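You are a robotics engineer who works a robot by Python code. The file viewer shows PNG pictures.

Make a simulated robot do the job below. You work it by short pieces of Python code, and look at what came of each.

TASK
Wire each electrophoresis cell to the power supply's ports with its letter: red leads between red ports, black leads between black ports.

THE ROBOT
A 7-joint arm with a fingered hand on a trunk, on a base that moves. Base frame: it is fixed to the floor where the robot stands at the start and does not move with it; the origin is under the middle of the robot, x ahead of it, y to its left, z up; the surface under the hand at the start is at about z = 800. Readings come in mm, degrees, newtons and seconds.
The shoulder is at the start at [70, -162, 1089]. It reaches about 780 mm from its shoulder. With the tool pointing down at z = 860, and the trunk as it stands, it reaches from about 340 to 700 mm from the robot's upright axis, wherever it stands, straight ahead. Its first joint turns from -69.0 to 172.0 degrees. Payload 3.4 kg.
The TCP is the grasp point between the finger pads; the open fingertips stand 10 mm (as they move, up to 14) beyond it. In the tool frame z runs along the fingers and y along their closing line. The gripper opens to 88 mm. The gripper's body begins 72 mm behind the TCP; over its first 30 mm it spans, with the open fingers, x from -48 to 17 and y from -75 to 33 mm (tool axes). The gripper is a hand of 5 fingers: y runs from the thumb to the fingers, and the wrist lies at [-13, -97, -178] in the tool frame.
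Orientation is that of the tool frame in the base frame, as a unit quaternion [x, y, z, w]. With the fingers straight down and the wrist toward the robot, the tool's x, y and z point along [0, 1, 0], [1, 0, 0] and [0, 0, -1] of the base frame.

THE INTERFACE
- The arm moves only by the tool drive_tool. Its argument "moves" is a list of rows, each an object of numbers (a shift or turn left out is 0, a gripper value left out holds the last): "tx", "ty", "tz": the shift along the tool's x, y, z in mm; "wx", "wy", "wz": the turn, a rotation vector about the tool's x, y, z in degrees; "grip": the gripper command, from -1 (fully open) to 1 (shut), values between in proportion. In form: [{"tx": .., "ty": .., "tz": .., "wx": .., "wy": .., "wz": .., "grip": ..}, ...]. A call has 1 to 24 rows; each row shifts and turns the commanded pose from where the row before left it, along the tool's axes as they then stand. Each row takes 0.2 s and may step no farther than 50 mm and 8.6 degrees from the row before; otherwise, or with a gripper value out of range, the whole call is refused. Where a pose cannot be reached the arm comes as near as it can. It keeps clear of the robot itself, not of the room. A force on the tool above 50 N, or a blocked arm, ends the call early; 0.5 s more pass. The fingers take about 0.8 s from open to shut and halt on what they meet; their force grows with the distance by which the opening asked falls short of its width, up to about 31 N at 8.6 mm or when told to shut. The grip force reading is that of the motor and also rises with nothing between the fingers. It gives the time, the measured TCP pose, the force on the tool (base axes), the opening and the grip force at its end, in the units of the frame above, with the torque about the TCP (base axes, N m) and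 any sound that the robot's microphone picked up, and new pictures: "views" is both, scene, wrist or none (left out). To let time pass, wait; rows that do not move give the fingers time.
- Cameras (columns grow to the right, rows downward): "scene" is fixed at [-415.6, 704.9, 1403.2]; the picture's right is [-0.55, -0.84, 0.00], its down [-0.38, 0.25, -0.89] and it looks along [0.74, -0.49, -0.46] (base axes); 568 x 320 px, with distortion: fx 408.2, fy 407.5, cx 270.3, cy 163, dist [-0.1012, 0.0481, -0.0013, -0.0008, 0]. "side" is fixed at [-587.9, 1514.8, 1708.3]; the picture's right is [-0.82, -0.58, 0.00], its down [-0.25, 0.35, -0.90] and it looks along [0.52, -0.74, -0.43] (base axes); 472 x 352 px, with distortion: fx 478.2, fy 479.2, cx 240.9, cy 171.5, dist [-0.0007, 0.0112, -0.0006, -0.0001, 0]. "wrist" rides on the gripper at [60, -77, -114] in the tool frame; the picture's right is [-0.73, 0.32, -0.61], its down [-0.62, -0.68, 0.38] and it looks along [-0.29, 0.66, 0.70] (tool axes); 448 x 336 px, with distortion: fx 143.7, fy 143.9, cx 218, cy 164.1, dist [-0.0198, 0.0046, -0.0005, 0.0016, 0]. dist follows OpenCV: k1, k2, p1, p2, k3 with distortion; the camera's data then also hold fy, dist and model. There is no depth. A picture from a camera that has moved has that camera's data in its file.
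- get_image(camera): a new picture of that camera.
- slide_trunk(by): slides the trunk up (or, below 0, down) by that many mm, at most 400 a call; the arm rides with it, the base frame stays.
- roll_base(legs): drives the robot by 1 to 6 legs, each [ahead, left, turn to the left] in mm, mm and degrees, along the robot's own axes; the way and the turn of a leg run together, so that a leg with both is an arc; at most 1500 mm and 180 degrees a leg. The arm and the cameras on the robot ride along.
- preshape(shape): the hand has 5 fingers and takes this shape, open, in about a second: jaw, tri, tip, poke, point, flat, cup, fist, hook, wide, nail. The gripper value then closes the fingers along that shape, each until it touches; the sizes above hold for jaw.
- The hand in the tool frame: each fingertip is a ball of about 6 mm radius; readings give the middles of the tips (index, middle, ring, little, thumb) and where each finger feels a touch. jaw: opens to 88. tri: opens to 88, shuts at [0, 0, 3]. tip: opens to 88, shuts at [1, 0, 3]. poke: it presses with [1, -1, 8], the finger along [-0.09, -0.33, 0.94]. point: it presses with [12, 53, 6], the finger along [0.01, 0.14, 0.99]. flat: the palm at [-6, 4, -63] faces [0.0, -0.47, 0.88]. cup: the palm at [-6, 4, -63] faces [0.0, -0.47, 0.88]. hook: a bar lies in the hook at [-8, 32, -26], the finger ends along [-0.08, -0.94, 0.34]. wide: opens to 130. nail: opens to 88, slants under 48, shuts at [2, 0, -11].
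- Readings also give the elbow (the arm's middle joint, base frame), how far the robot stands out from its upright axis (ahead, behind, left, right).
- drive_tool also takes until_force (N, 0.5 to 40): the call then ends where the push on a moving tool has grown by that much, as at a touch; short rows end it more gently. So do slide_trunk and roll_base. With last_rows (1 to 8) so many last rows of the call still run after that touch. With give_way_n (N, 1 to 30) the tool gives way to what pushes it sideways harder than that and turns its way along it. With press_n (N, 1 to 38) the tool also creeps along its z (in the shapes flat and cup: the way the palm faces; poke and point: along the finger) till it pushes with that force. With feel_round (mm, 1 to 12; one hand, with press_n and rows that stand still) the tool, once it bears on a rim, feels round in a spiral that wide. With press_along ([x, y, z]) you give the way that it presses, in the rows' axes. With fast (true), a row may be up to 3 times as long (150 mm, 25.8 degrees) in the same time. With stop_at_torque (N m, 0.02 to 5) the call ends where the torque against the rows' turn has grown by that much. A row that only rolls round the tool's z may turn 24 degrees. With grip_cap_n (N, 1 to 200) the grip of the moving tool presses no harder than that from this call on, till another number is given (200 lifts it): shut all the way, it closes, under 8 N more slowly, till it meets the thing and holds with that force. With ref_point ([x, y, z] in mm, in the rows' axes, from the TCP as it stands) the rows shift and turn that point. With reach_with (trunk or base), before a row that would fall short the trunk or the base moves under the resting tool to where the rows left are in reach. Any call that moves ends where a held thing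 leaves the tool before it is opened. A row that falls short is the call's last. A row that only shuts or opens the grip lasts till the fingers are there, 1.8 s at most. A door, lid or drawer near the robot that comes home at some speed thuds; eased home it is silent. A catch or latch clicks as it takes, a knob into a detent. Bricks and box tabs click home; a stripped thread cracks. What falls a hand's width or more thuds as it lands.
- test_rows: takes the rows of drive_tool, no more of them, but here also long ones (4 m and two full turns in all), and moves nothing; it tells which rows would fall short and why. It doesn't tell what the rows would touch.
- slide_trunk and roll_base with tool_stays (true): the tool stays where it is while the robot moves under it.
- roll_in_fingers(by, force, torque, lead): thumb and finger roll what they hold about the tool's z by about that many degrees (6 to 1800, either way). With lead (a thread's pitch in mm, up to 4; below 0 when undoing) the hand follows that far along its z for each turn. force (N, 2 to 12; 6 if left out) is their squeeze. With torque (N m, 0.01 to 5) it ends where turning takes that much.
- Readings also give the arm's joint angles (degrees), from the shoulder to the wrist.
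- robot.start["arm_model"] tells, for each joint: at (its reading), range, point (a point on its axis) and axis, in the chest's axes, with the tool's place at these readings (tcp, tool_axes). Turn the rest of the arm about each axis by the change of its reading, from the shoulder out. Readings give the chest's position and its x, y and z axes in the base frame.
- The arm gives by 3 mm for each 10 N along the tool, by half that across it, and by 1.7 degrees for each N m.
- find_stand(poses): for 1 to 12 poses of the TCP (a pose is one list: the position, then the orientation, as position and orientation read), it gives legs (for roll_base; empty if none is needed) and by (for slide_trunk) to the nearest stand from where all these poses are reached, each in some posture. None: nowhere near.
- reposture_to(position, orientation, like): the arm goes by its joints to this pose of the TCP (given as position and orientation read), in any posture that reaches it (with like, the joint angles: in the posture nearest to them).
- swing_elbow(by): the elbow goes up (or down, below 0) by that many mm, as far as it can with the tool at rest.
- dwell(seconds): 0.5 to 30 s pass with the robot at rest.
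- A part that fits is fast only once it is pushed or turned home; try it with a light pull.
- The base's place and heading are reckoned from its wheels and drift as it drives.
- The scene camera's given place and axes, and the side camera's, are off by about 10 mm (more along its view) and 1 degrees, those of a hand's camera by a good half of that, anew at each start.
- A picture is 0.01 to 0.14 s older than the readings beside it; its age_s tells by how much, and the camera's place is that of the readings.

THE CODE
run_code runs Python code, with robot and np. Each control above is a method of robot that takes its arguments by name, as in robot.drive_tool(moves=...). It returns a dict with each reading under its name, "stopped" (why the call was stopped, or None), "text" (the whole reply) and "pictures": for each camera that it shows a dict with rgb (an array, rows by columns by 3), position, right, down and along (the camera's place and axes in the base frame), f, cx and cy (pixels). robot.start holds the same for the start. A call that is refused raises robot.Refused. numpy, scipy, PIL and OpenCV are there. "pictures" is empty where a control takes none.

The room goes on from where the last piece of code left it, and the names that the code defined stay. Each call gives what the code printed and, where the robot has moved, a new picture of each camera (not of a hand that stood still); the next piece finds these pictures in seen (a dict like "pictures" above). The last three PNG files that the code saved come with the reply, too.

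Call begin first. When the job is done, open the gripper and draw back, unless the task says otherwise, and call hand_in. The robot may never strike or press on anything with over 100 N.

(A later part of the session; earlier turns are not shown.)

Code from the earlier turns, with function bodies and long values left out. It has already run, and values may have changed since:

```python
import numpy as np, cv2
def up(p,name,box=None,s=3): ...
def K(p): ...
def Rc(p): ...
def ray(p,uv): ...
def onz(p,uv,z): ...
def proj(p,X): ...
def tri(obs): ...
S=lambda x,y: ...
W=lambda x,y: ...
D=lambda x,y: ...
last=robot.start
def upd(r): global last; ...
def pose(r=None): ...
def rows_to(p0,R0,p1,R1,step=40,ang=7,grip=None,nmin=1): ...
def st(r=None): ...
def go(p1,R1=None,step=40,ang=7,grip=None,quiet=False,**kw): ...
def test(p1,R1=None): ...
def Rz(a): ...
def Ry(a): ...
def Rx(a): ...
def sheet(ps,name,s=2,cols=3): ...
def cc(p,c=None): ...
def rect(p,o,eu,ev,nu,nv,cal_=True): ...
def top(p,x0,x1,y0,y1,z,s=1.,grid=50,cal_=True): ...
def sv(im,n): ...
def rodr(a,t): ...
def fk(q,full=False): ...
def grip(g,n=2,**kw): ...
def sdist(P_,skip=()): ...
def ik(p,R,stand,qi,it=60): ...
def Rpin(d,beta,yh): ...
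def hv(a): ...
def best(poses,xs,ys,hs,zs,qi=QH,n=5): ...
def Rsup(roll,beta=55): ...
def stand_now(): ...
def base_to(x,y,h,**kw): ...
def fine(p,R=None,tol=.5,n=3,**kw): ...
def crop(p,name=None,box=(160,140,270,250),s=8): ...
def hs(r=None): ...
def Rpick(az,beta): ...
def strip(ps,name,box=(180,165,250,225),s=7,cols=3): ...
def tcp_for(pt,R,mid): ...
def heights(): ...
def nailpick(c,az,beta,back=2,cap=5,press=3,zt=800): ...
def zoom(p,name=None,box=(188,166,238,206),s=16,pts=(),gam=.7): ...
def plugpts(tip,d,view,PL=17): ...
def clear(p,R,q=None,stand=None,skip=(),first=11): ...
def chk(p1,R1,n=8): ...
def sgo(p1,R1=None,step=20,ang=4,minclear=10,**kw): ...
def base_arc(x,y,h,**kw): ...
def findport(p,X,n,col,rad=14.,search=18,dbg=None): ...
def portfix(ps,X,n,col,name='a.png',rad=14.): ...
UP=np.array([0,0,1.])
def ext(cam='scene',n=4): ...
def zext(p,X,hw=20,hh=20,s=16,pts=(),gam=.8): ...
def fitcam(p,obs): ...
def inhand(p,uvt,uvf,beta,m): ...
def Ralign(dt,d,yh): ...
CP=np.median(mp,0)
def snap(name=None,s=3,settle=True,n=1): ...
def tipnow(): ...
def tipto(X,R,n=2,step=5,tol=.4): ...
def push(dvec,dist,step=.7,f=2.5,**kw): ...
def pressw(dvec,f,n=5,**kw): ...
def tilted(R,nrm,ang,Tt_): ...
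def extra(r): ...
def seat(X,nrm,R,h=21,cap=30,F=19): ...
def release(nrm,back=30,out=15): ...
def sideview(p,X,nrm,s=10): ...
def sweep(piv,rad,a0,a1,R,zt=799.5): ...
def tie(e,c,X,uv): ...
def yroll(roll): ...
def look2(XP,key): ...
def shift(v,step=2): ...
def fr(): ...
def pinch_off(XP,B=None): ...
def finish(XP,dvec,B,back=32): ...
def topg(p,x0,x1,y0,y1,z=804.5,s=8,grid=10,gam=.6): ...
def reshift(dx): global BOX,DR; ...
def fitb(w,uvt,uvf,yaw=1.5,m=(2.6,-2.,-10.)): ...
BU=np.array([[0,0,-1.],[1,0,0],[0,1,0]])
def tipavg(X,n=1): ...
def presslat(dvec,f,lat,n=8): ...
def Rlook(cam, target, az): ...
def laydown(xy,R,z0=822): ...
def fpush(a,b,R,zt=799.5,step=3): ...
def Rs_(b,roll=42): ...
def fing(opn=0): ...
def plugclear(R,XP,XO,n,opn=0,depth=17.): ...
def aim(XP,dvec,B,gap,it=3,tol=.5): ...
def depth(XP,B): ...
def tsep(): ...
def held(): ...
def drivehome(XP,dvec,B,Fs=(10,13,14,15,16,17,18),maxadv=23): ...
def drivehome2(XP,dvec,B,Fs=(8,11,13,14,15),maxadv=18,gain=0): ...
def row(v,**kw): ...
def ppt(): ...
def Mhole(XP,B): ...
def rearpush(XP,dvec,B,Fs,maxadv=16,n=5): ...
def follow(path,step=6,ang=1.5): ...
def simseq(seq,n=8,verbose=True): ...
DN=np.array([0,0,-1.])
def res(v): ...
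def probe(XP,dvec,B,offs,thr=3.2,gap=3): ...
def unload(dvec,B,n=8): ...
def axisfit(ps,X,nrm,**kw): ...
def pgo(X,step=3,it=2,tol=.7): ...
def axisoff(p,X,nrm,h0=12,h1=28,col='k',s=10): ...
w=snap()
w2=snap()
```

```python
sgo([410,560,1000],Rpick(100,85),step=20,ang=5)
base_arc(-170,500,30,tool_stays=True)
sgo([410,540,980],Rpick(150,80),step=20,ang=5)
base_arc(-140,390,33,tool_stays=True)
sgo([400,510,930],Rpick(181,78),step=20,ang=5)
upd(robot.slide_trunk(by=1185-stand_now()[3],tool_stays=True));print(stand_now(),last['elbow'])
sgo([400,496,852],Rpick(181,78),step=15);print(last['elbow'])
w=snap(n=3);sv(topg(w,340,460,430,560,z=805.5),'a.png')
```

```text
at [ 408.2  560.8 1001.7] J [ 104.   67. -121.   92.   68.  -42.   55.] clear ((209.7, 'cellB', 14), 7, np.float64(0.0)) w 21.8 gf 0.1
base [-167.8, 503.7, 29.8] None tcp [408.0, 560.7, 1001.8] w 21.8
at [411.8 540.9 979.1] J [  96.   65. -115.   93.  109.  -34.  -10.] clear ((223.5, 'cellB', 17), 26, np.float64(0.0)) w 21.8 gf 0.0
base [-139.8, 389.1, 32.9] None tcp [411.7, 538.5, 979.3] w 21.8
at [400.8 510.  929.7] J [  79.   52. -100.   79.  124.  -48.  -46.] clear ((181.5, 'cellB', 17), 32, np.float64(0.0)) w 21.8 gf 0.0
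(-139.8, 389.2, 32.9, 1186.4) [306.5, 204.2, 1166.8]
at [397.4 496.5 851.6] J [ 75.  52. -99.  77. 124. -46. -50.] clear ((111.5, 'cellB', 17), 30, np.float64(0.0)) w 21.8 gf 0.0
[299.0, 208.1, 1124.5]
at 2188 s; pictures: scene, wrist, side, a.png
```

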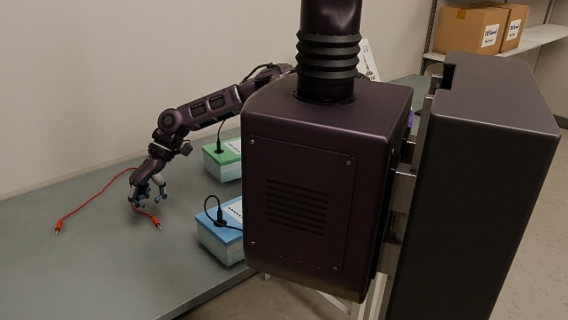

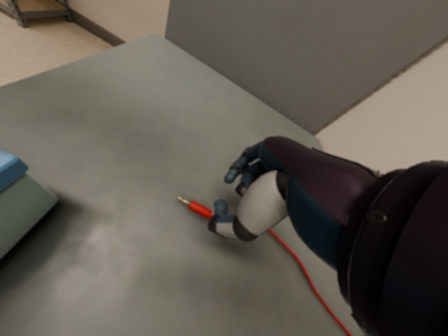

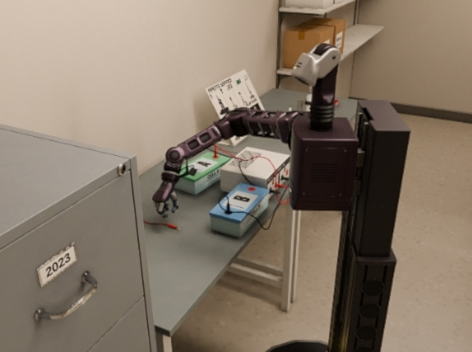

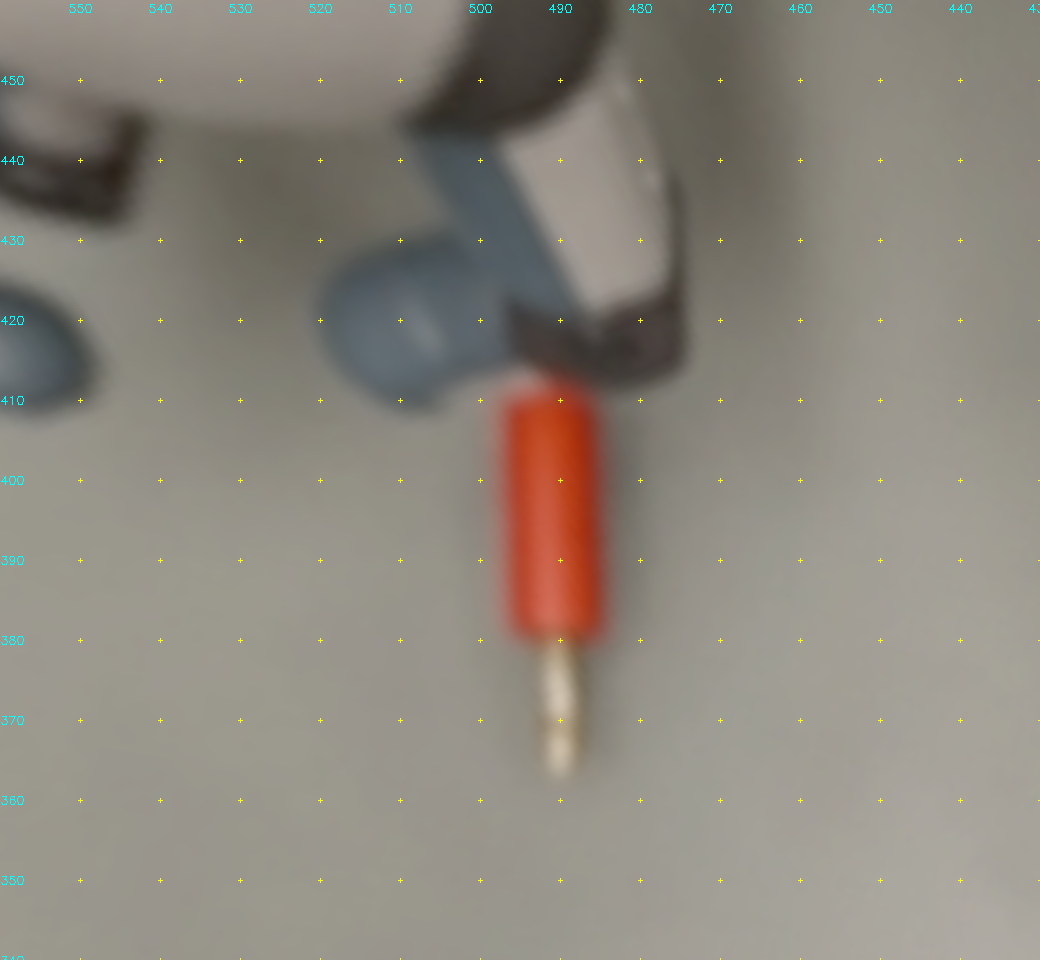

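```python
nailpick((395,490.6),181.7,80,back=2,zt=799.5)
assert held()
shift([0,0,3],1);hs()
for c_ in (8,12,16): grip(1,3,grip_cap_n=c_);hs()
shift([0,0,20],4);hs();shift([0,0,40],6);hs()
w=snap(n=3);zoom(w,'a.png',box=(178,160,248,215),s=14)
s0=stand_now();z_=s0[3];R45=Rpin(hv(168)+[0,0,-1],80,hv(78));RB=Rpin([0,0,-1],86,hv(78))
simseq([((420,450,1020),Rpick(168,80),s0),((420,440,1050),R45,s0),((420,440,1050),R45,(-240,400,15,z_)),((420,440,1060),RB,(-240,400,15,z_)),((420,440,1060),RB,(-300,420,0,z_)),((295,245,1060),RB,(-420,225,0,z_)),((262,228,897),RB,(-420,225,0,z_))])
```

```text
approach err [ 1.1 -0.2  0.2]
pos [398.4 490.4 794.5] F [-0.2 -0.3 -0.3] w 22.7 gf 0.1 J [ 68.  49. -98.  71. 126. -42. -58.] stop stopped in row 14: the force on the tool changed by as much as was asked; the commanded pose now lies on the row's line, as far along as the tool got
   err 7.9 mm 0.4 deg
  w 21.4 gf 0.1 tips [[2.2, 16.1, -11.0], [-7.3, -3.1, -38.5], [2.0, -17.8, -11.9]] touch [[-0.6, 13.9, -4.5], None, None, None, [-1.2, -12.9, -4.9]] F [0.11, -0.16, 2.55] pos [398.3, 490.6, 794.2] 
[805.4, 830.9, 837.6, 840.4, 806.3]
  w 7.9 gf 4.3 tips [[2.7, 8.8, -10.4], [-6.9, -3.2, -46.3], [2.1, -12.8, -12.5]] touch [[1.4, 6.1, -8.3], None, None, None, [-0.1, -7.1, -10.0]] F [0.26, 0.0, 2.92] pos [398.8, 490.0, 794.5] 
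[805.2, 839.0, 842.1, 845.1, 807.2]
  w 7.8 gf 5.2 tips [[2.7, 8.8, -10.4], [-7.2, -1.9, -48.4], [2.1, -12.8, -12.5]] touch [[2.7, 4.5, -9.4], None, None, None, [1.1, -8.0, -11.2]] F [-0.35, -0.14, 3.15] pos [398.8, 490.0, 794.7] 
  w 7.7 gf 3.0 tips [[3.0, 8.1, -10.4], [-6.8, -1.3, -46.1], [2.1, -12.8, -12.5]] touch [[2.9, 3.5, -10.1], None, None, None, [3.4, -8.7, -12.7]] F [0.0, 0.3, -0.6] pos [398.6, 490.5, 796.2] 
  w 7.4 gf 3.6 tips [[3.0, 8.1, -10.4], [-6.8, -1.3, -46.1], [2.1, -12.8, -12.5]] touch [[3.6, 4.0, -10.0], None, None, None, [3.2, -8.3, -11.8]] F [0.4, 0.18, -0.08] pos [398.8, 490.6, 796.3] 
  w 7.0 gf 5.6 tips [[3.0, 8.1, -10.4], [-7.4, -2.0, -47.7], [1.6, -12.1, -12.8]] touch [[3.3, 4.6, -9.5], None, None, None, [1.8, -7.7, -11.7]] F [-0.02, 0.24, -0.23] pos [398.7, 490.6, 796.3] 
  w 6.3 gf 7.0 tips [[3.0, 8.1, -10.4], [-7.6, -2.1, -49.0], [1.6, -12.1, -12.8]] touch [[3.1, 4.2, -10.0], None, None, None, [2.1, -8.3, -10.6]] F [-0.03, 0.07, 0.08] pos [398.7, 490.6, 796.3] 
  w 6.2 gf 7.1 tips [[3.0, 8.1, -10.4], [-7.4, -0.6, -48.8], [1.9, -11.9, -10.8]] touch [[2.8, 4.3, -10.3], None, None, None, [2.3, -7.2, -10.7]] F [0.1, 0.3, -0.6] pos [396.5, 491.4, 816.4] 
  w 6.2 gf 7.9 tips [[3.0, 8.1, -10.4], [-7.4, -0.6, -48.8], [1.9, -11.9, -10.8]] touch [[3.6, 4.4, -9.7], None, None, None, [1.5, -8.1, -11.1]] F [0.0, -0.2, -0.7] pos [395.9, 491.2, 855.7] 
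[ 420.  450. 1020.] [-139.8  389.2   32.9 1187. ] err 0.0 margin 23 dq 4 [ 96.  67. -97.  91. 116. -58. -25.] (126.9, 'cellB', 17)
[ 420.  440. 1050.] [-139.8  389.2   32.9 1187. ] err 0.0 margin 18 dq 8 [ 104.   74. -103.  126.   55.  -55.    7.] (214.4, 'cellB', 17)
[ 420.  440. 1050.] [-240.  400.   15. 1187.] err 0.0 margin 22 dq 6 [  99.   41. -101.   87.   74.  -40.  -18.] (214.4, 'cellB', 17)
[ 420.  440. 1060.] [-240.  400.   15. 1187.] err 0.0 margin 28 dq 13 [ 79.  44. -95. 106. -15. -53.  13.] (102.0, 'cellB', 17)
[ 420.  440. 1060.] [-300.  420.    0. 1187.] err 0.0 margin 30 dq 4 [ 78.  20. -91.  76. -16. -32.  12.] (102.0, 'cellB', 17)
[ 295.  245. 1060.] [-420.  225.    0. 1187.] err 0.0 margin 43 dq 0 [ 77.  21. -90.  78. -15. -33.  10.] (95.0, 'ps', 17)
[262. 228. 897.] [-420.  225.    0. 1187.] err 0.0 margin 41 dq 7 [ 52.  18. -78.  67. -57. -27.  30.] (18.5, 'cellB', 14)
at 2203 s; pictures: scene, wrist, side, a.png
```

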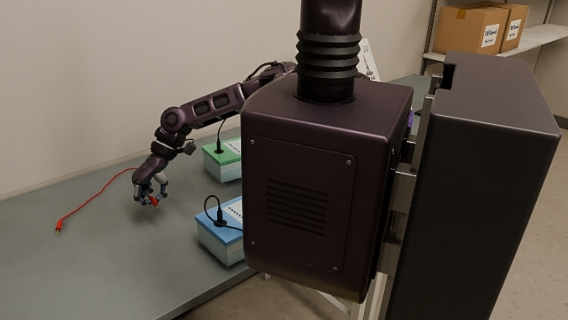

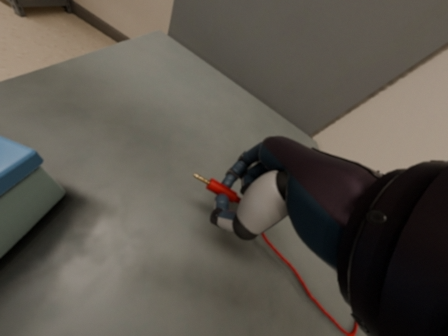

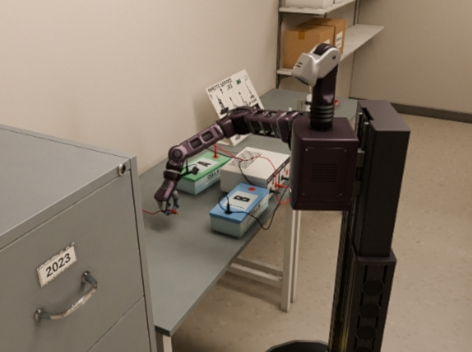

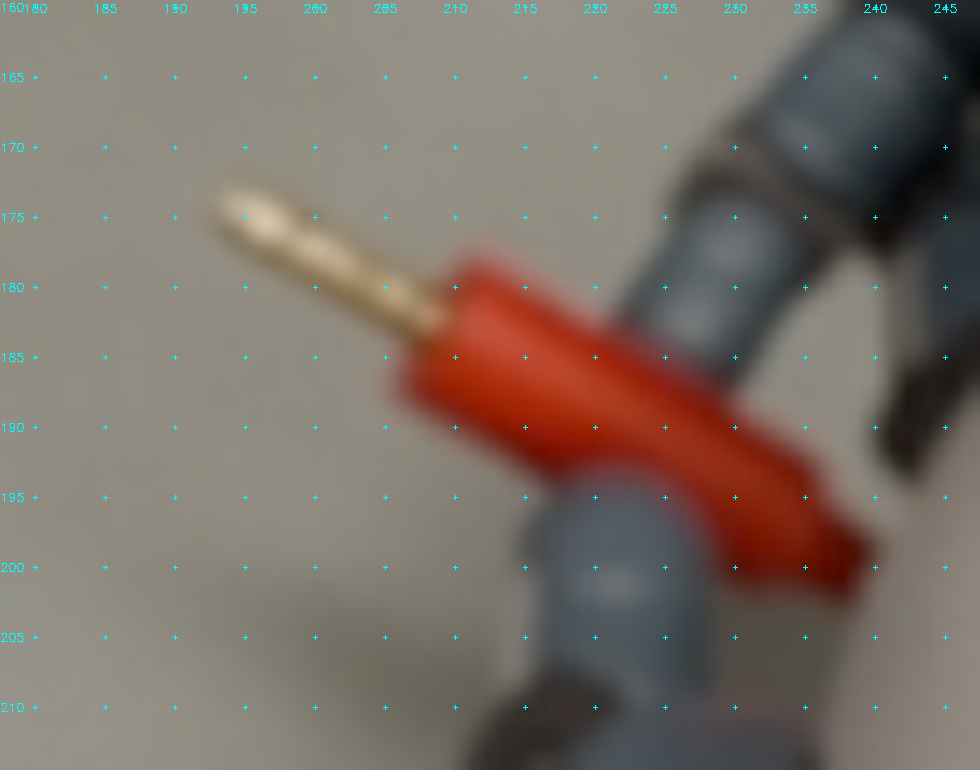

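```python
sgo((425,450,1020),Rpick(168,80),step=10,ang=3);assert held()
sgo((430,440,1050),R45,step=10,ang=3);assert held()
base_arc(-240,400,15,tool_stays=True);assert held()
sgo((430,430,1065),RB,step=10,ang=3);assert held()
base_arc(-290,410,0,tool_stays=True);hs()
base_arc(-420,225,0,until_force=3);hs();assert held()
sgo((262,232,1010),RB,step=8,ang=2,until_force=3);hs()
w1=snap(n=3);up(w1,'b.png',None,2);zoom(w1,'a.png',box=(178,160,248,215),s=14)
```

```text
at [ 426.4  449.6 1019.3] J [ 95.  66. -97.  90. 116. -58. -25.] clear ((127.2, 'cellB', 17), 23, np.float64(0.0)) w 6.5 gf 7.6
at [ 429.6  441.2 1051.2] J [ 107.   73. -105.  124.   56.  -55.    6.] clear ((214.4, 'cellB', 17), 21, np.float64(0.0)) w 6.5 gf 7.4
base [-246.3, 396.3, 15.2] None tcp [429.4, 438.7, 1050.1] w 5.9
at [ 430.   429.  1065.4] J [ 80.  44. -96. 104. -15. -51.  13.] clear ((107.0, 'cellB', 17), 31, np.float64(0.0)) w 5.6 gf 7.5
base [-288.8, 414.1, -0.7] None tcp [430.8, 422.2, 1066.8] w 5.5
  w 5.5 gf 7.3 tips [[3.5, 7.2, -10.3], [-7.4, -0.6, -48.8], [2.2, -11.9, -10.5]] touch [[3.4, 4.3, -10.1], None, None, None, [1.5, -8.0, -10.7]] F [0.2, -0.6, -0.9] pos [430.8, 422.2, 1066.8] 
base [-414.4, 223.0, -0.0] None tcp [297.1, 246.6, 1066.4] w 5.5
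  w 5.5 gf 7.3 tips [[3.5, 7.2, -10.3], [-7.4, -0.6, -48.8], [2.2, -11.9, -10.5]] touch [[2.6, 4.5, -9.7], None, None, None, [1.7, -7.9, -11.0]] F [0.4, 1.0, -0.8] pos [297.1, 246.6, 1066.4] 
at [ 262.9  231.1 1009.8] J [ 73.  25. -93.  87. -24. -39.  17.] clear ((87.1, 'cellB', 17), 42, np.float64(0.0)) w 5.5 gf 7.1
  w 5.5 gf 7.1 tips [[3.5, 7.2, -10.3], [-7.4, -0.6, -48.8], [2.2, -11.9, -10.5]] touch [[2.9, 3.8, -9.4], None, None, None, [1.9, -7.9, -10.6]] F [0.5, -0.3, -0.5] pos [262.9, 231.1, 1009.8]
at 2232 s; pictures: scene, wrist, side, b.png, a.png
```

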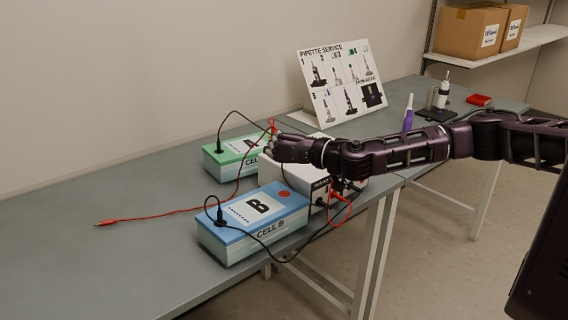

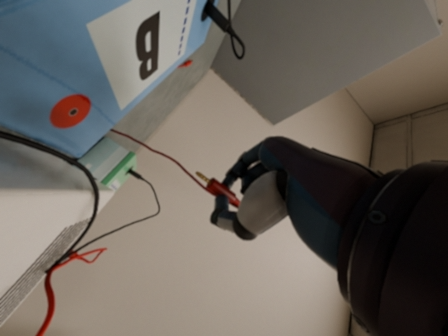

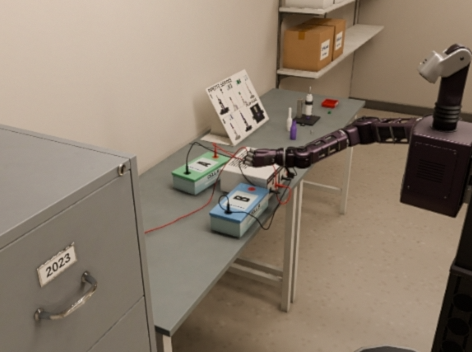

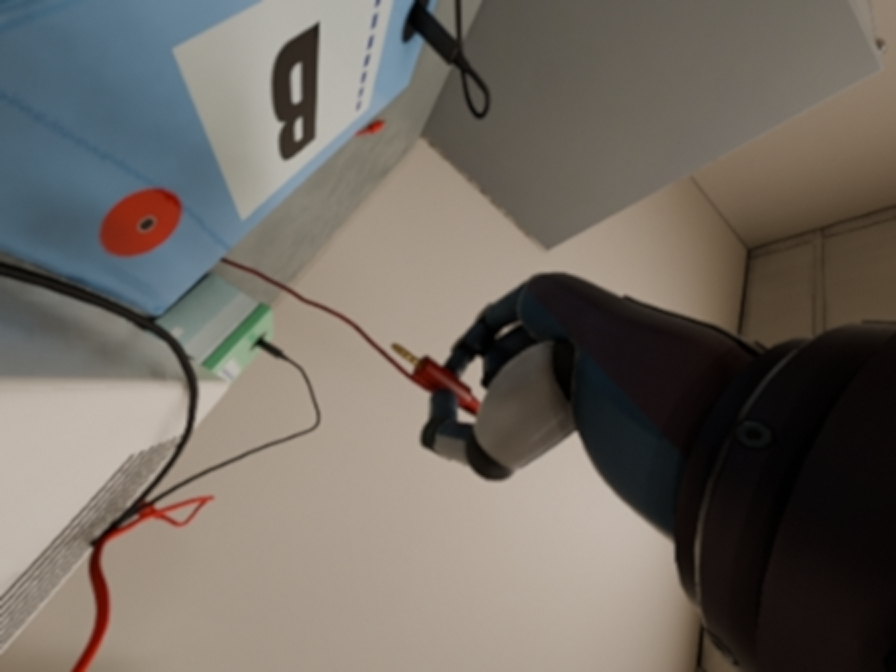

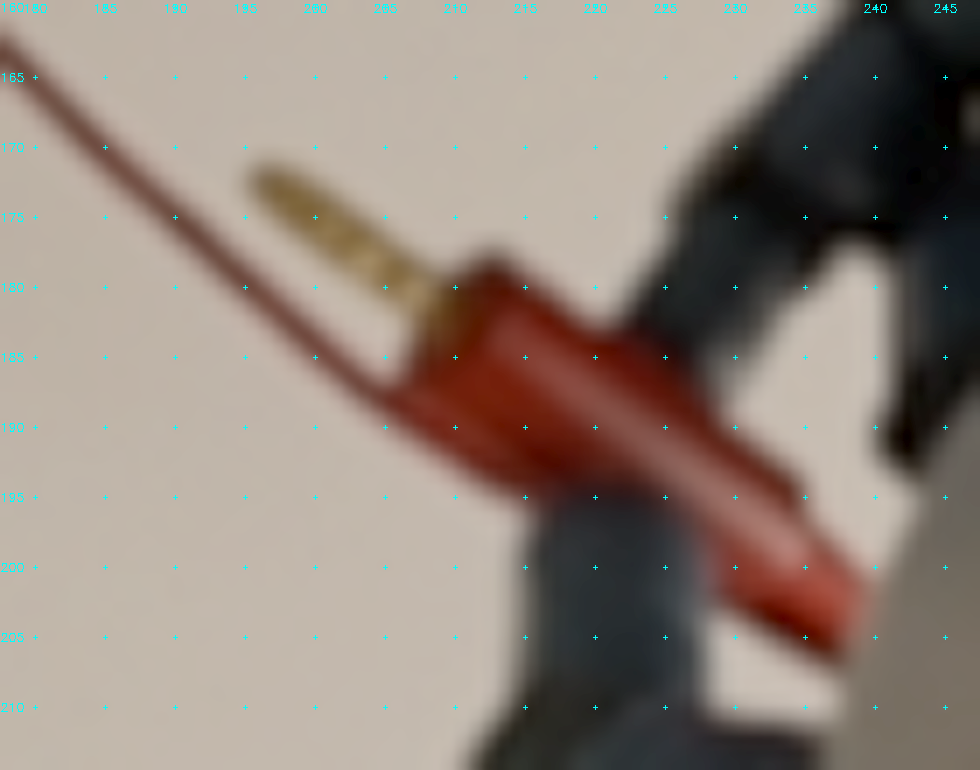

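```python
ps=[w1]
for p_ in [(230,255,1020),(220,222,1005),(255,225,985)]:
    sgo(p_,RB,step=8,until_force=3);ps.append(snap(n=3))
XBr=portfix(ps,[252,222,877],[0,0,1],'r')
zoom(ps[-1],'b.png',box=(178,160,248,215),s=14);hs()
```

```text
at [ 228.7  256.  1020.5] J [ 74.  24. -96.  95. -21. -48.  14.] clear ((90.0, 'cellB', 17), 34, np.float64(0.0)) w 5.5 gf 7.3
pos [ 221.3  224.3 1003.2] F [-0.3  0.7 -1.1] w 5.5 gf 7.0 J [ 71.  30. -95.  98. -25. -46.  15.] stop None
   err 3.2 mm 0.3 deg
at [ 221.3  224.3 1003.2] J [ 71.  30. -95.  98. -25. -46.  15.] clear ((117.0, 'cellB', 17), 33, np.float64(0.0)) w 5.5 gf 7.0
at [254.1 224.  986.2] J [ 68.  26. -93.  86. -31. -39.  20.] clear ((78.8, 'cellB', 17), 36, np.float64(0.0)) w 6.6 gf 6.7
  on plane [249.7 214.4 877. ] r 14.2 n 90 res 0.06
  on plane [249.8 215.2 877. ] r 14.2 n 90 res 0.08
  on plane [250.  214.8 877. ] r 14.1 n 90 res 0.06
  on plane [249.8 215.  877. ] r 14.1 n 90 res 0.08
  triangulated [250.5 215.  876.6] [0.4 0.3 0.1 0.2]
  w 6.6 gf 7.6 tips [[3.3, 7.6, -9.3], [-7.4, -0.6, -48.8], [2.4, -11.0, -13.0]] touch [[2.7, 5.1, -10.9], None, None, None, [1.2, -7.0, -11.9]] F [-0.15, 0.03, 0.02] pos [254.0, 223.7, 986.2]
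at 2242 s; pictures: scene, wrist, side, a.png, b.png
```

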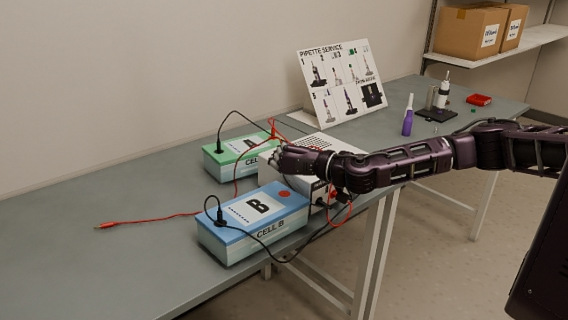

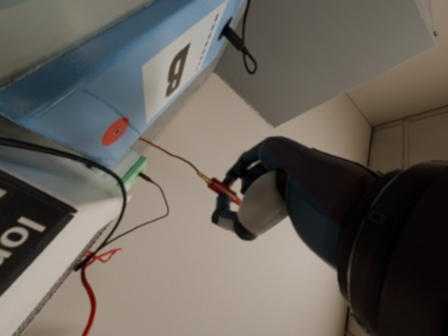

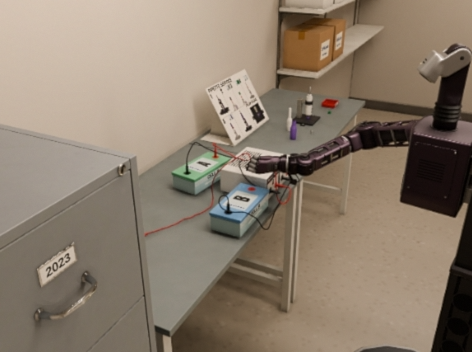

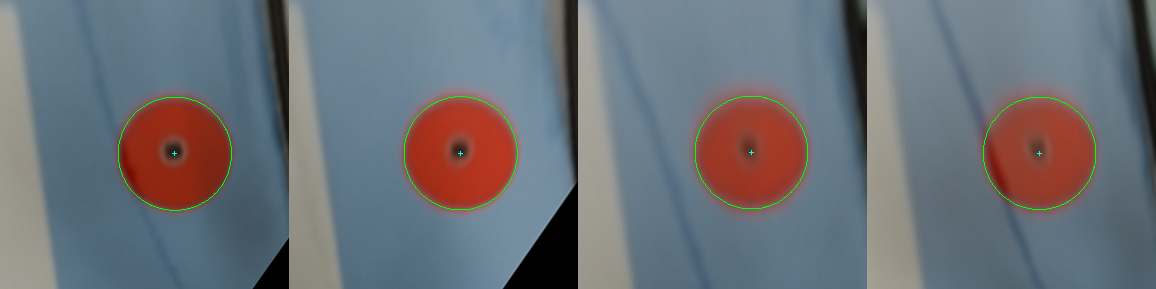

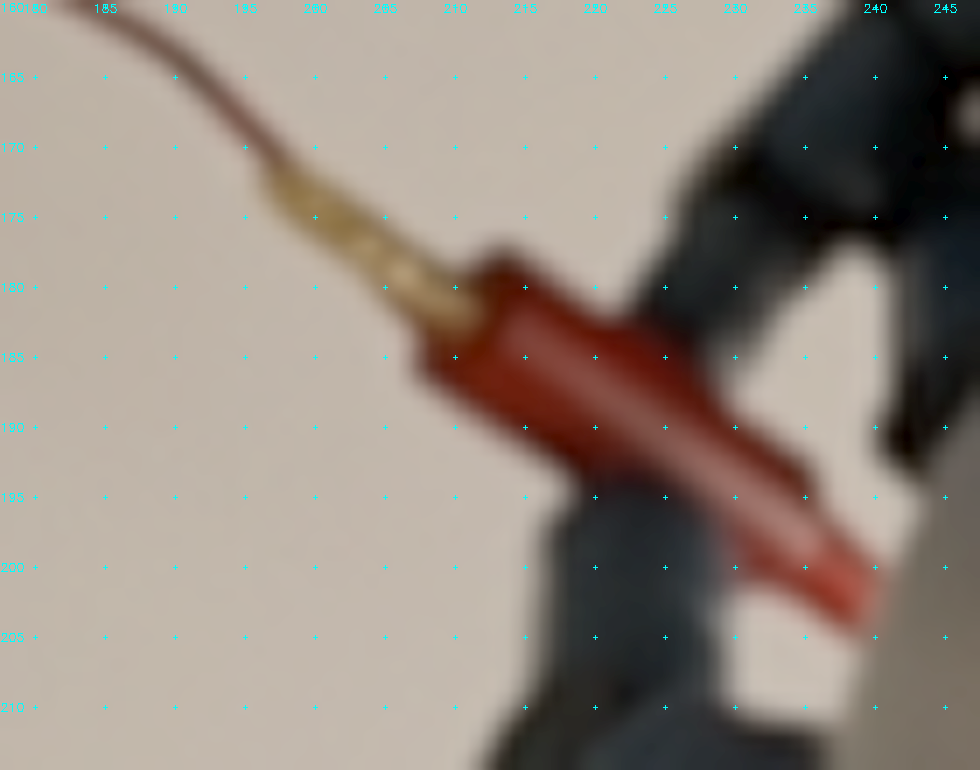

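```python
XP=np.array([250.2,215.0,877.2])
Tt,dt,b_=fitb(ps[-1],(196.2,171.3),(210.3,181.6),yaw=-.7)
RB=Ralign(dt,DN,hv(77))
for g in (25,0,-12):
    p_=XP-DN*g-RB@Tt;print(g,p_,clear(p_+[2,10,0],RB), p_+RB@CP)
sgo(XP-DN*25-RB@Tt,RB,step=5,until_force=3);aim(XP,DN,BU,22)
w=snap(n=3);Tw=w['R']@Tt+w['tcp'];zoom(w,'a.png',box=(150,140,240,210),s=12,pts=proj(cc(w),[Tw,XP]));hs();up(w,'b.png',None,2)
```

```text
beta 88.0 [38.1 -3.3 -8.2] {'yaw': -0.7, 'pin': 16.8, 'front': 18.8, 'off': -1.0}
25 [260.1 215.6 940. ] (53.6, 'cellB', 14) [131.1 166.5 882.6]
0 [260.1 215.6 915. ] (30.9, 'cellB', 14) [131.1 166.5 857.6]
-12 [260.1 215.6 903. ] (20.7, 'cellB', 14) [131.1 166.5 845.6]
at [261.7 216.8 939.1] J [ 62.  24. -91.  78. -44. -37.  29.] clear ((54.9, 'cellB', 14), 42, np.float64(0.0)) w 6.9 gf 7.1
tip [-21.5  -0.4  -0.2]
  w 6.0 gf 7.6 tips [[3.8, 7.1, -10.7], [-7.4, -0.6, -48.8], [3.2, -12.7, -11.2]] touch [[2.6, 4.0, -11.1], None, None, None, [2.0, -7.8, -10.6]] F [-0.38, -0.18, -0.34] pos [259.8, 215.4, 936.4]
at 2249 s; pictures: scene, wrist, side, a.png, b.png
```

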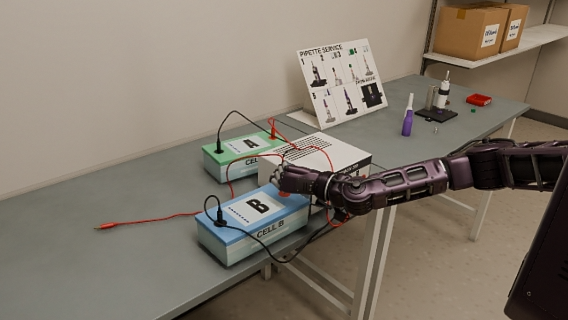

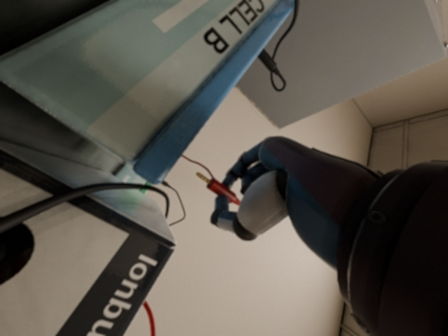

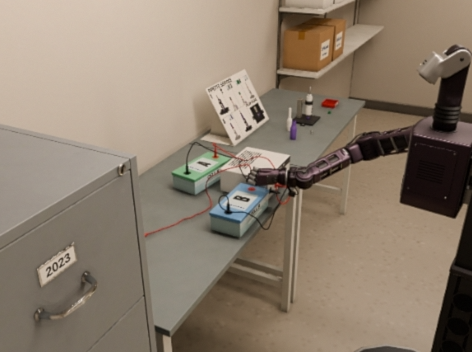

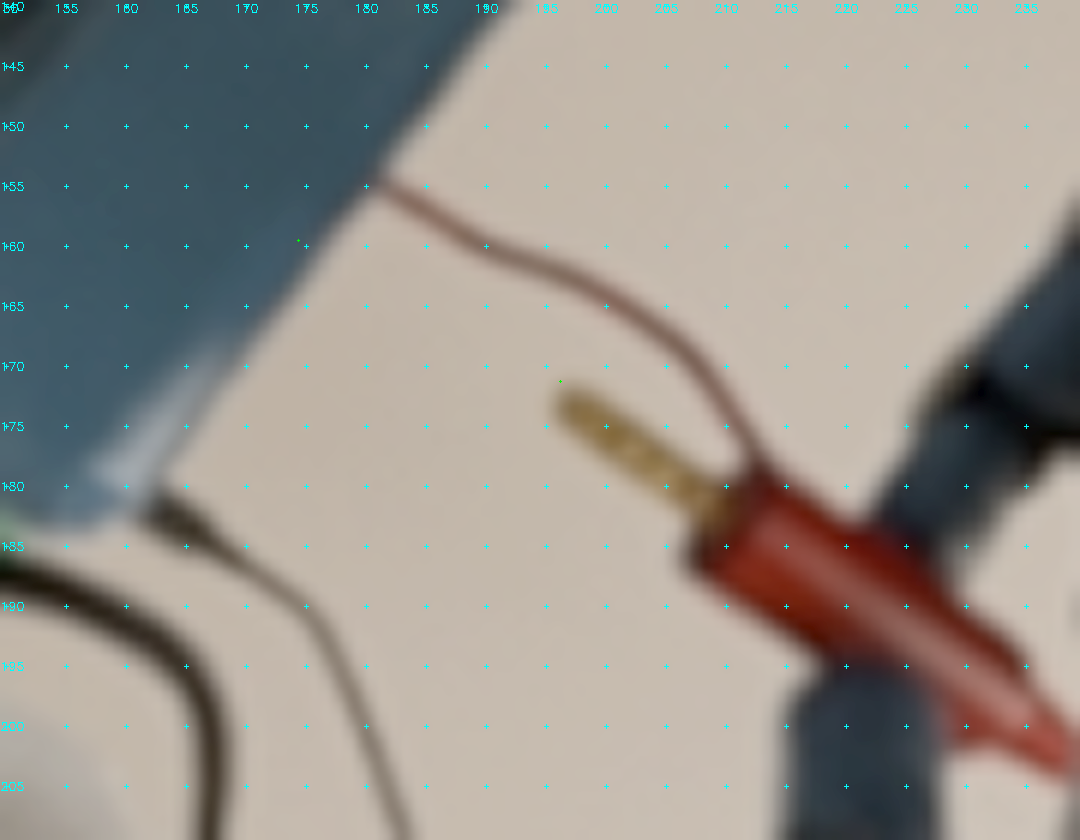

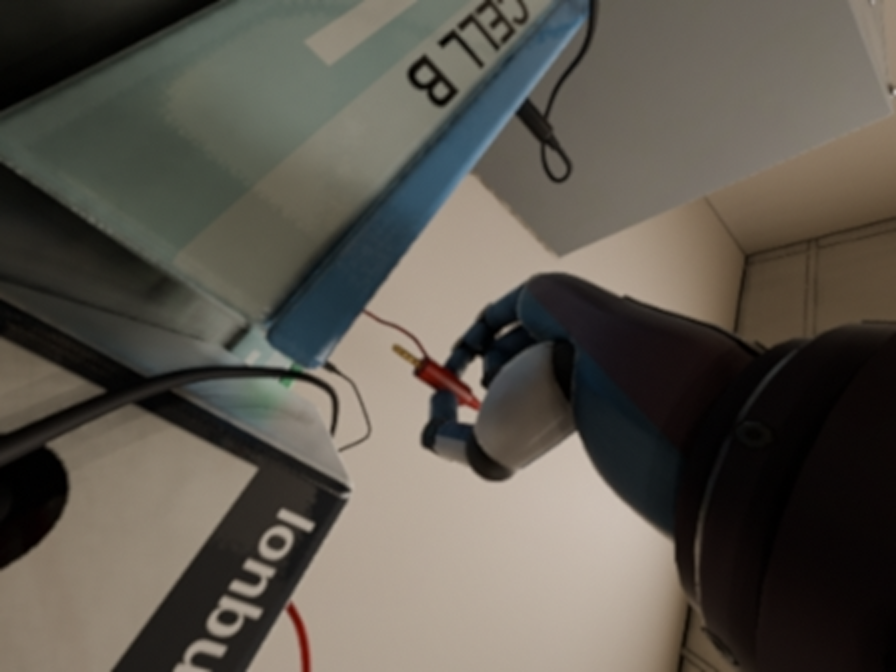

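```python
Tt,dt_,b_=fitb(w,(196.0,172.3),(209.8,182.5),yaw=-.7)
lg=probe(XP,DN,BU,[(0,0),(1.5,.7),(-1.5,-.7),(3,1.4),(-3,-1.4)],thr=3.0,gap=4)
w=snap(n=2);Tw=w['R']@Tt+w['tcp'];zoom(w,'a.png',box=(170,150,250,215),s=12,pts=proj(cc(w),[Tw-w['R']@dt*k for k in (20,25,30,35,40,45,50,55)]));hs()
```

```text
beta 88.5 [37.7 -4.1 -7.9] {'yaw': -0.5, 'pin': 16.5, 'front': 18.6, 'off': -2.1}
tip [-4.2  0.1  0.6]
probe (0, 0) -> [ 0.1 -0.9 -0.9] F [-2.6  0.  -0.1] w 5.9
tip [-3.5  2.2 -0.3]
probe (1.5, 0.7) -> [2.9 2.  0.7] F [-1.4  0.4 -0.3] w 6.2
tip [-4.3  0.1 -0.4]
probe (-1.5, -0.7) -> [-0.1 -2.5 -1.4] F [-0.9 -0.4  0.1] w 6.3
tip [-4.1  0.2  0.5]
probe (3, 1.4) -> [1.  2.1 1.3] F [-1.1  0.2 -0.2] w 5.9
tip [-2.5  0.2 -1.2]
probe (-3, -1.4) -> [ 0.3 -4.  -0.6] F [-2.4  0.2  0.8] w 5.5
  w 5.5 gf 15.7 tips [[4.2, 7.0, -10.7], [-7.4, -0.6, -48.8], [2.4, -11.0, -11.8]] touch [[3.8, 3.4, -11.4], None, None, None, [1.3, -7.8, -11.2]] F [0.2, 0.51, 2.33] pos [255.7, 215.7, 914.4]
at 2297 s; pictures: scene, wrist, side, a.png
```

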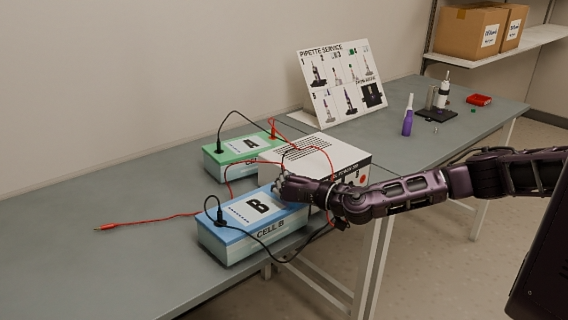

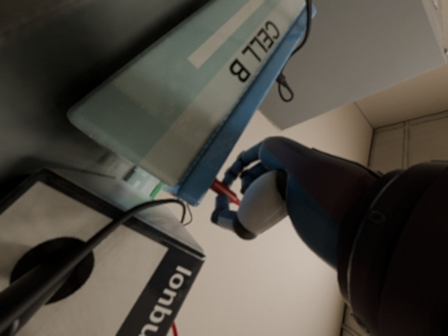

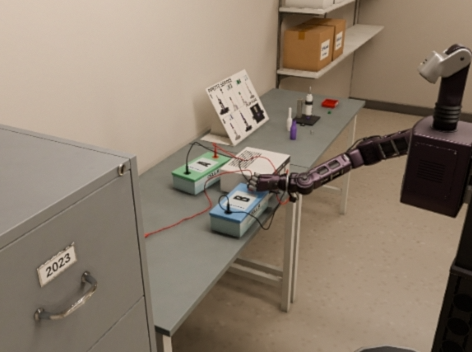

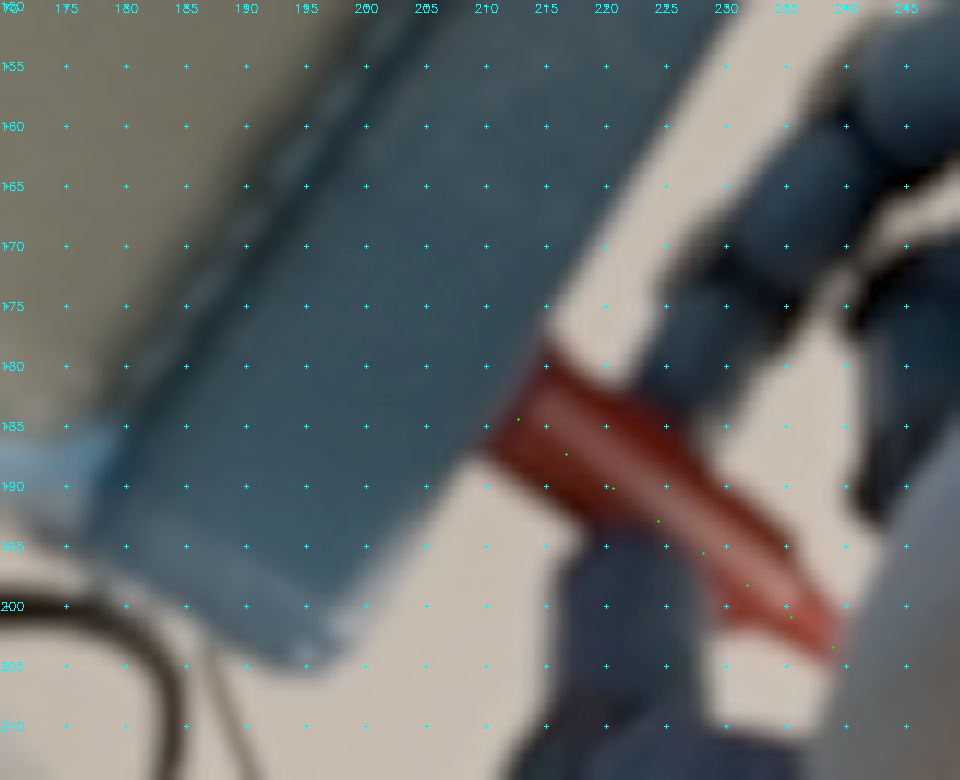

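```python
shift(UP*12,2);w=snap(n=3);Tw=w['R']@Tt+w['tcp'];zoom(w,'a.png',box=(178,160,248,215),s=14,pts=proj(cc(w),[Tw]));hs()
```

```text
w 5.4 gf 7.6 tips [[2.9, 6.8, -9.8], [-7.4, -0.6, -48.8], [4.9, -12.5, -11.3]] touch [[2.8, 4.2, -11.0], None, None, None, [3.8, -8.0, -10.4]] F [0.42, 0.18, 0.05] pos [256.5, 213.0, 926.4]
at 2299 s; pictures: scene, wrist, side, a.png
```

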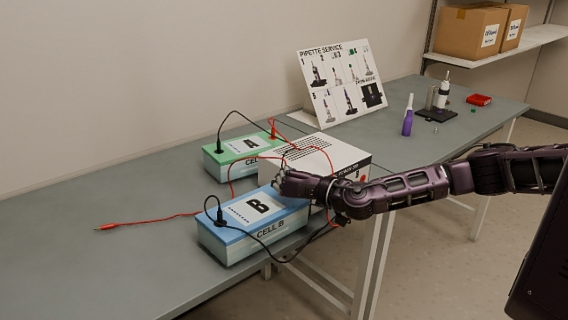

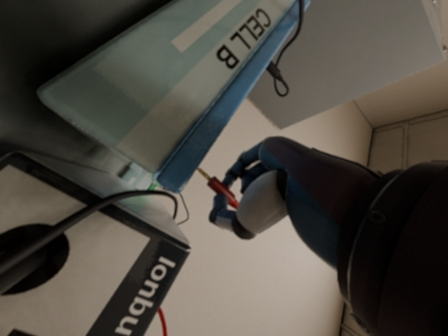

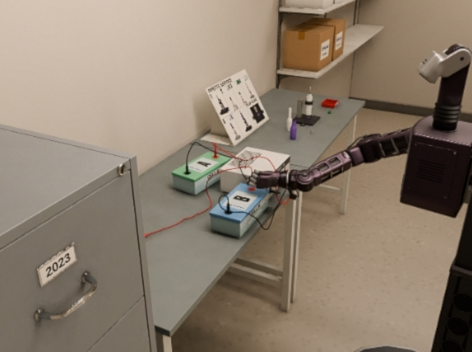

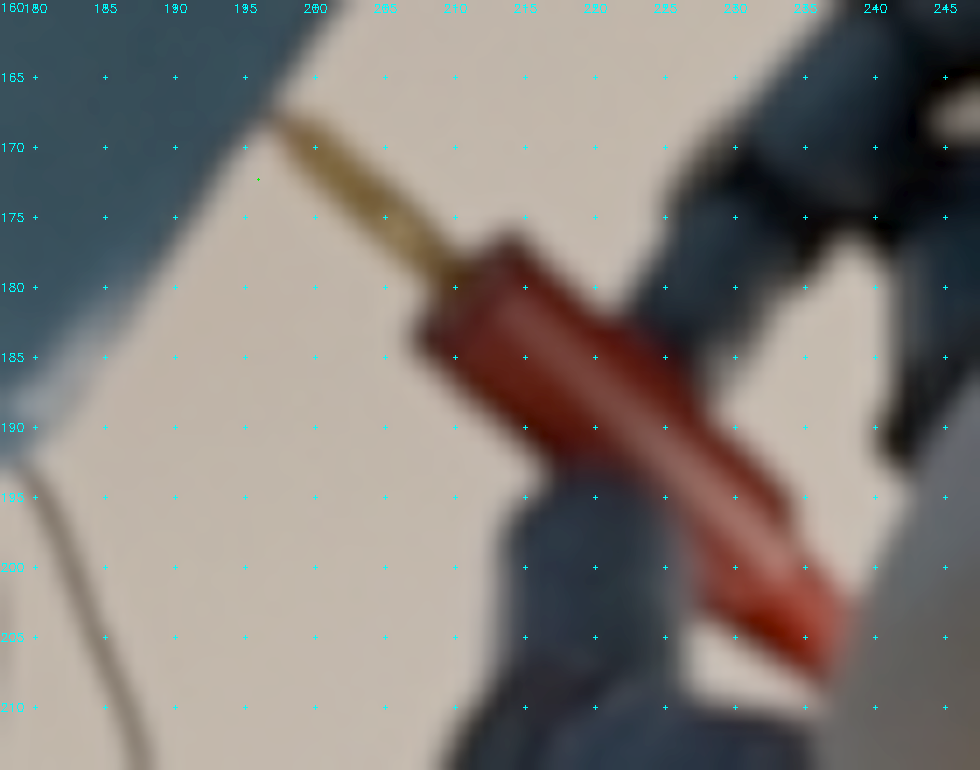

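```python
w=snap(n=3);zoom(w,'b.png',box=(178,160,248,215),s=14);hs()
for b in (85,88.5,92): print(b,inhand(w,(197.3,167.6),(210.6,180.4),b,(2.6,-2.,-10.)))
print(Tt)
```

```text
w 5.4 gf 7.3 tips [[2.9, 6.8, -9.8], [-7.4, -0.6, -48.8], [2.6, -11.7, -11.2]] touch [[2.9, 4.2, -9.9], None, None, None, [2.1, -8.3, -11.4]] F [0.27, 0.6, 0.12] pos [256.4, 213.1, 926.2] 
85 (array([38.2,  2.9, -5.5]), array([1. , 0.2, 0.1]), {'yaw': 10.7, 'pin': 17.8, 'front': 18.4, 'off': -2.4})
88.5 (array([38.8,  1.2, -7.6]), array([1. , 0.1, 0. ]), {'yaw': 8.1, 'pin': 17.7, 'front': 18.6, 'off': -2.4})
92 (array([39.4, -0.4, -9.8]), array([ 1. ,  0.1, -0. ]), {'yaw': 5.4, 'pin': 17.7, 'front': 19.0, 'off': -2.4})
[37.7 -4.1 -7.9]
at 2299 s; pictures: scene, wrist, side, b.png
```

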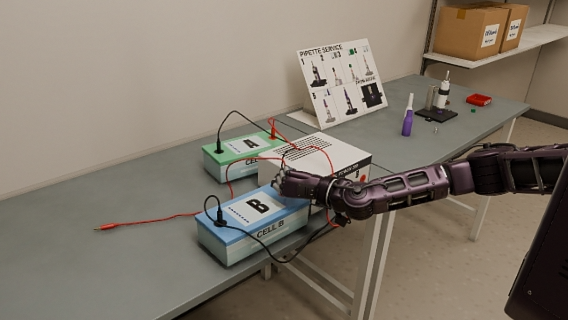

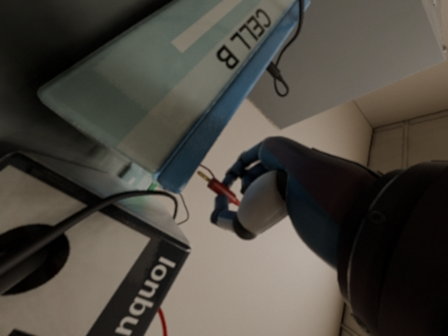

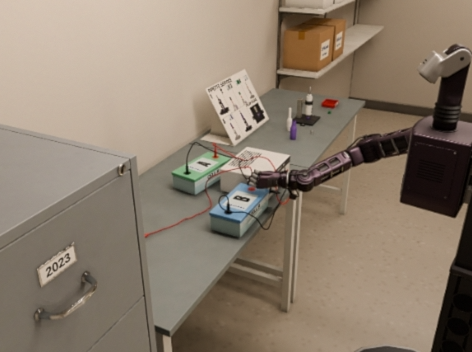

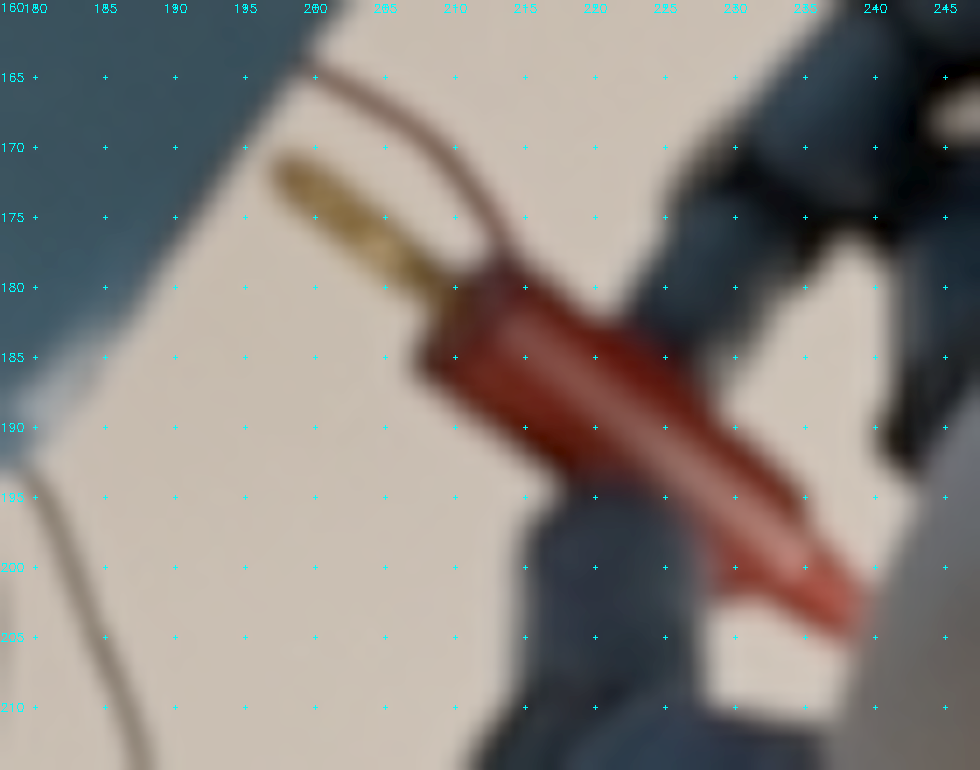

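```python
Tt,dt,inf=inhand(w,(197.1,171.0),(210.4,181.8),91,(2.6,-2.,-10.));print(Tt,inf)
lg=probe(XP,DN,BU,[(2,.4),(2.5,-.8),(1,1),(3.5,.5)],thr=2.2,gap=4)
if lg[-1][0]>2.2:
    for f in (2,3):
        r=pressw(DN,f,5);print(f,(BU@(tipnow()-XP)).round(1),(BU@np.array(r['mean force'])).round(1),r['width'],r['gripper_force'],r['touch'][0],r['touch'][4],extra(r))
w=snap(n=2);Tw=w['R']@Tt+w['tcp'];zoom(w,'a.png',box=(170,150,250,215),s=12,pts=proj(cc(w),[Tw-w['R']@dt*k for k in (20,25,30,35,40,45,50,55)]));hs()
```

```text
[37.8 -3.3 -9.4] {'yaw': 0.6, 'pin': 16.5, 'front': 18.7, 'off': -2.0}
tip [-2.7 -1.1 -0.2]
probe (2, 0.4) -> [ 0.5  1.3 -1.4] F [-1.8 -0.1  0.1] w 5.7
tip [-3.3  2.   1.5]
probe (2.5, -0.8) -> [1.1 4.1 0.4] F [-1.2  0.2  0.1] w 6.0
tip [-3.9 -0.2 -0.3]
probe (1, 1) -> [-0.6  0.3  2.2] F [-0.7  0.1 -0. ] w 5.7
tip [-3.6 -1.   1.1]
probe (3.5, 0.5) -> [0.2 2.5 1.8] F [-1.3  0.5  0.2] w 5.9
  w 5.9 gf 7.2 tips [[3.4, 6.8, -9.8], [-7.4, -0.6, -48.8], [2.5, -12.0, -12.6]] touch [[2.8, 4.5, -10.4], None, None, None, [1.7, -7.6, -11.7]] F [-0.17, -0.51, 1.46] pos [264.0, 217.0, 914.2]
at 2334 s; pictures: scene, wrist, side, a.png
```

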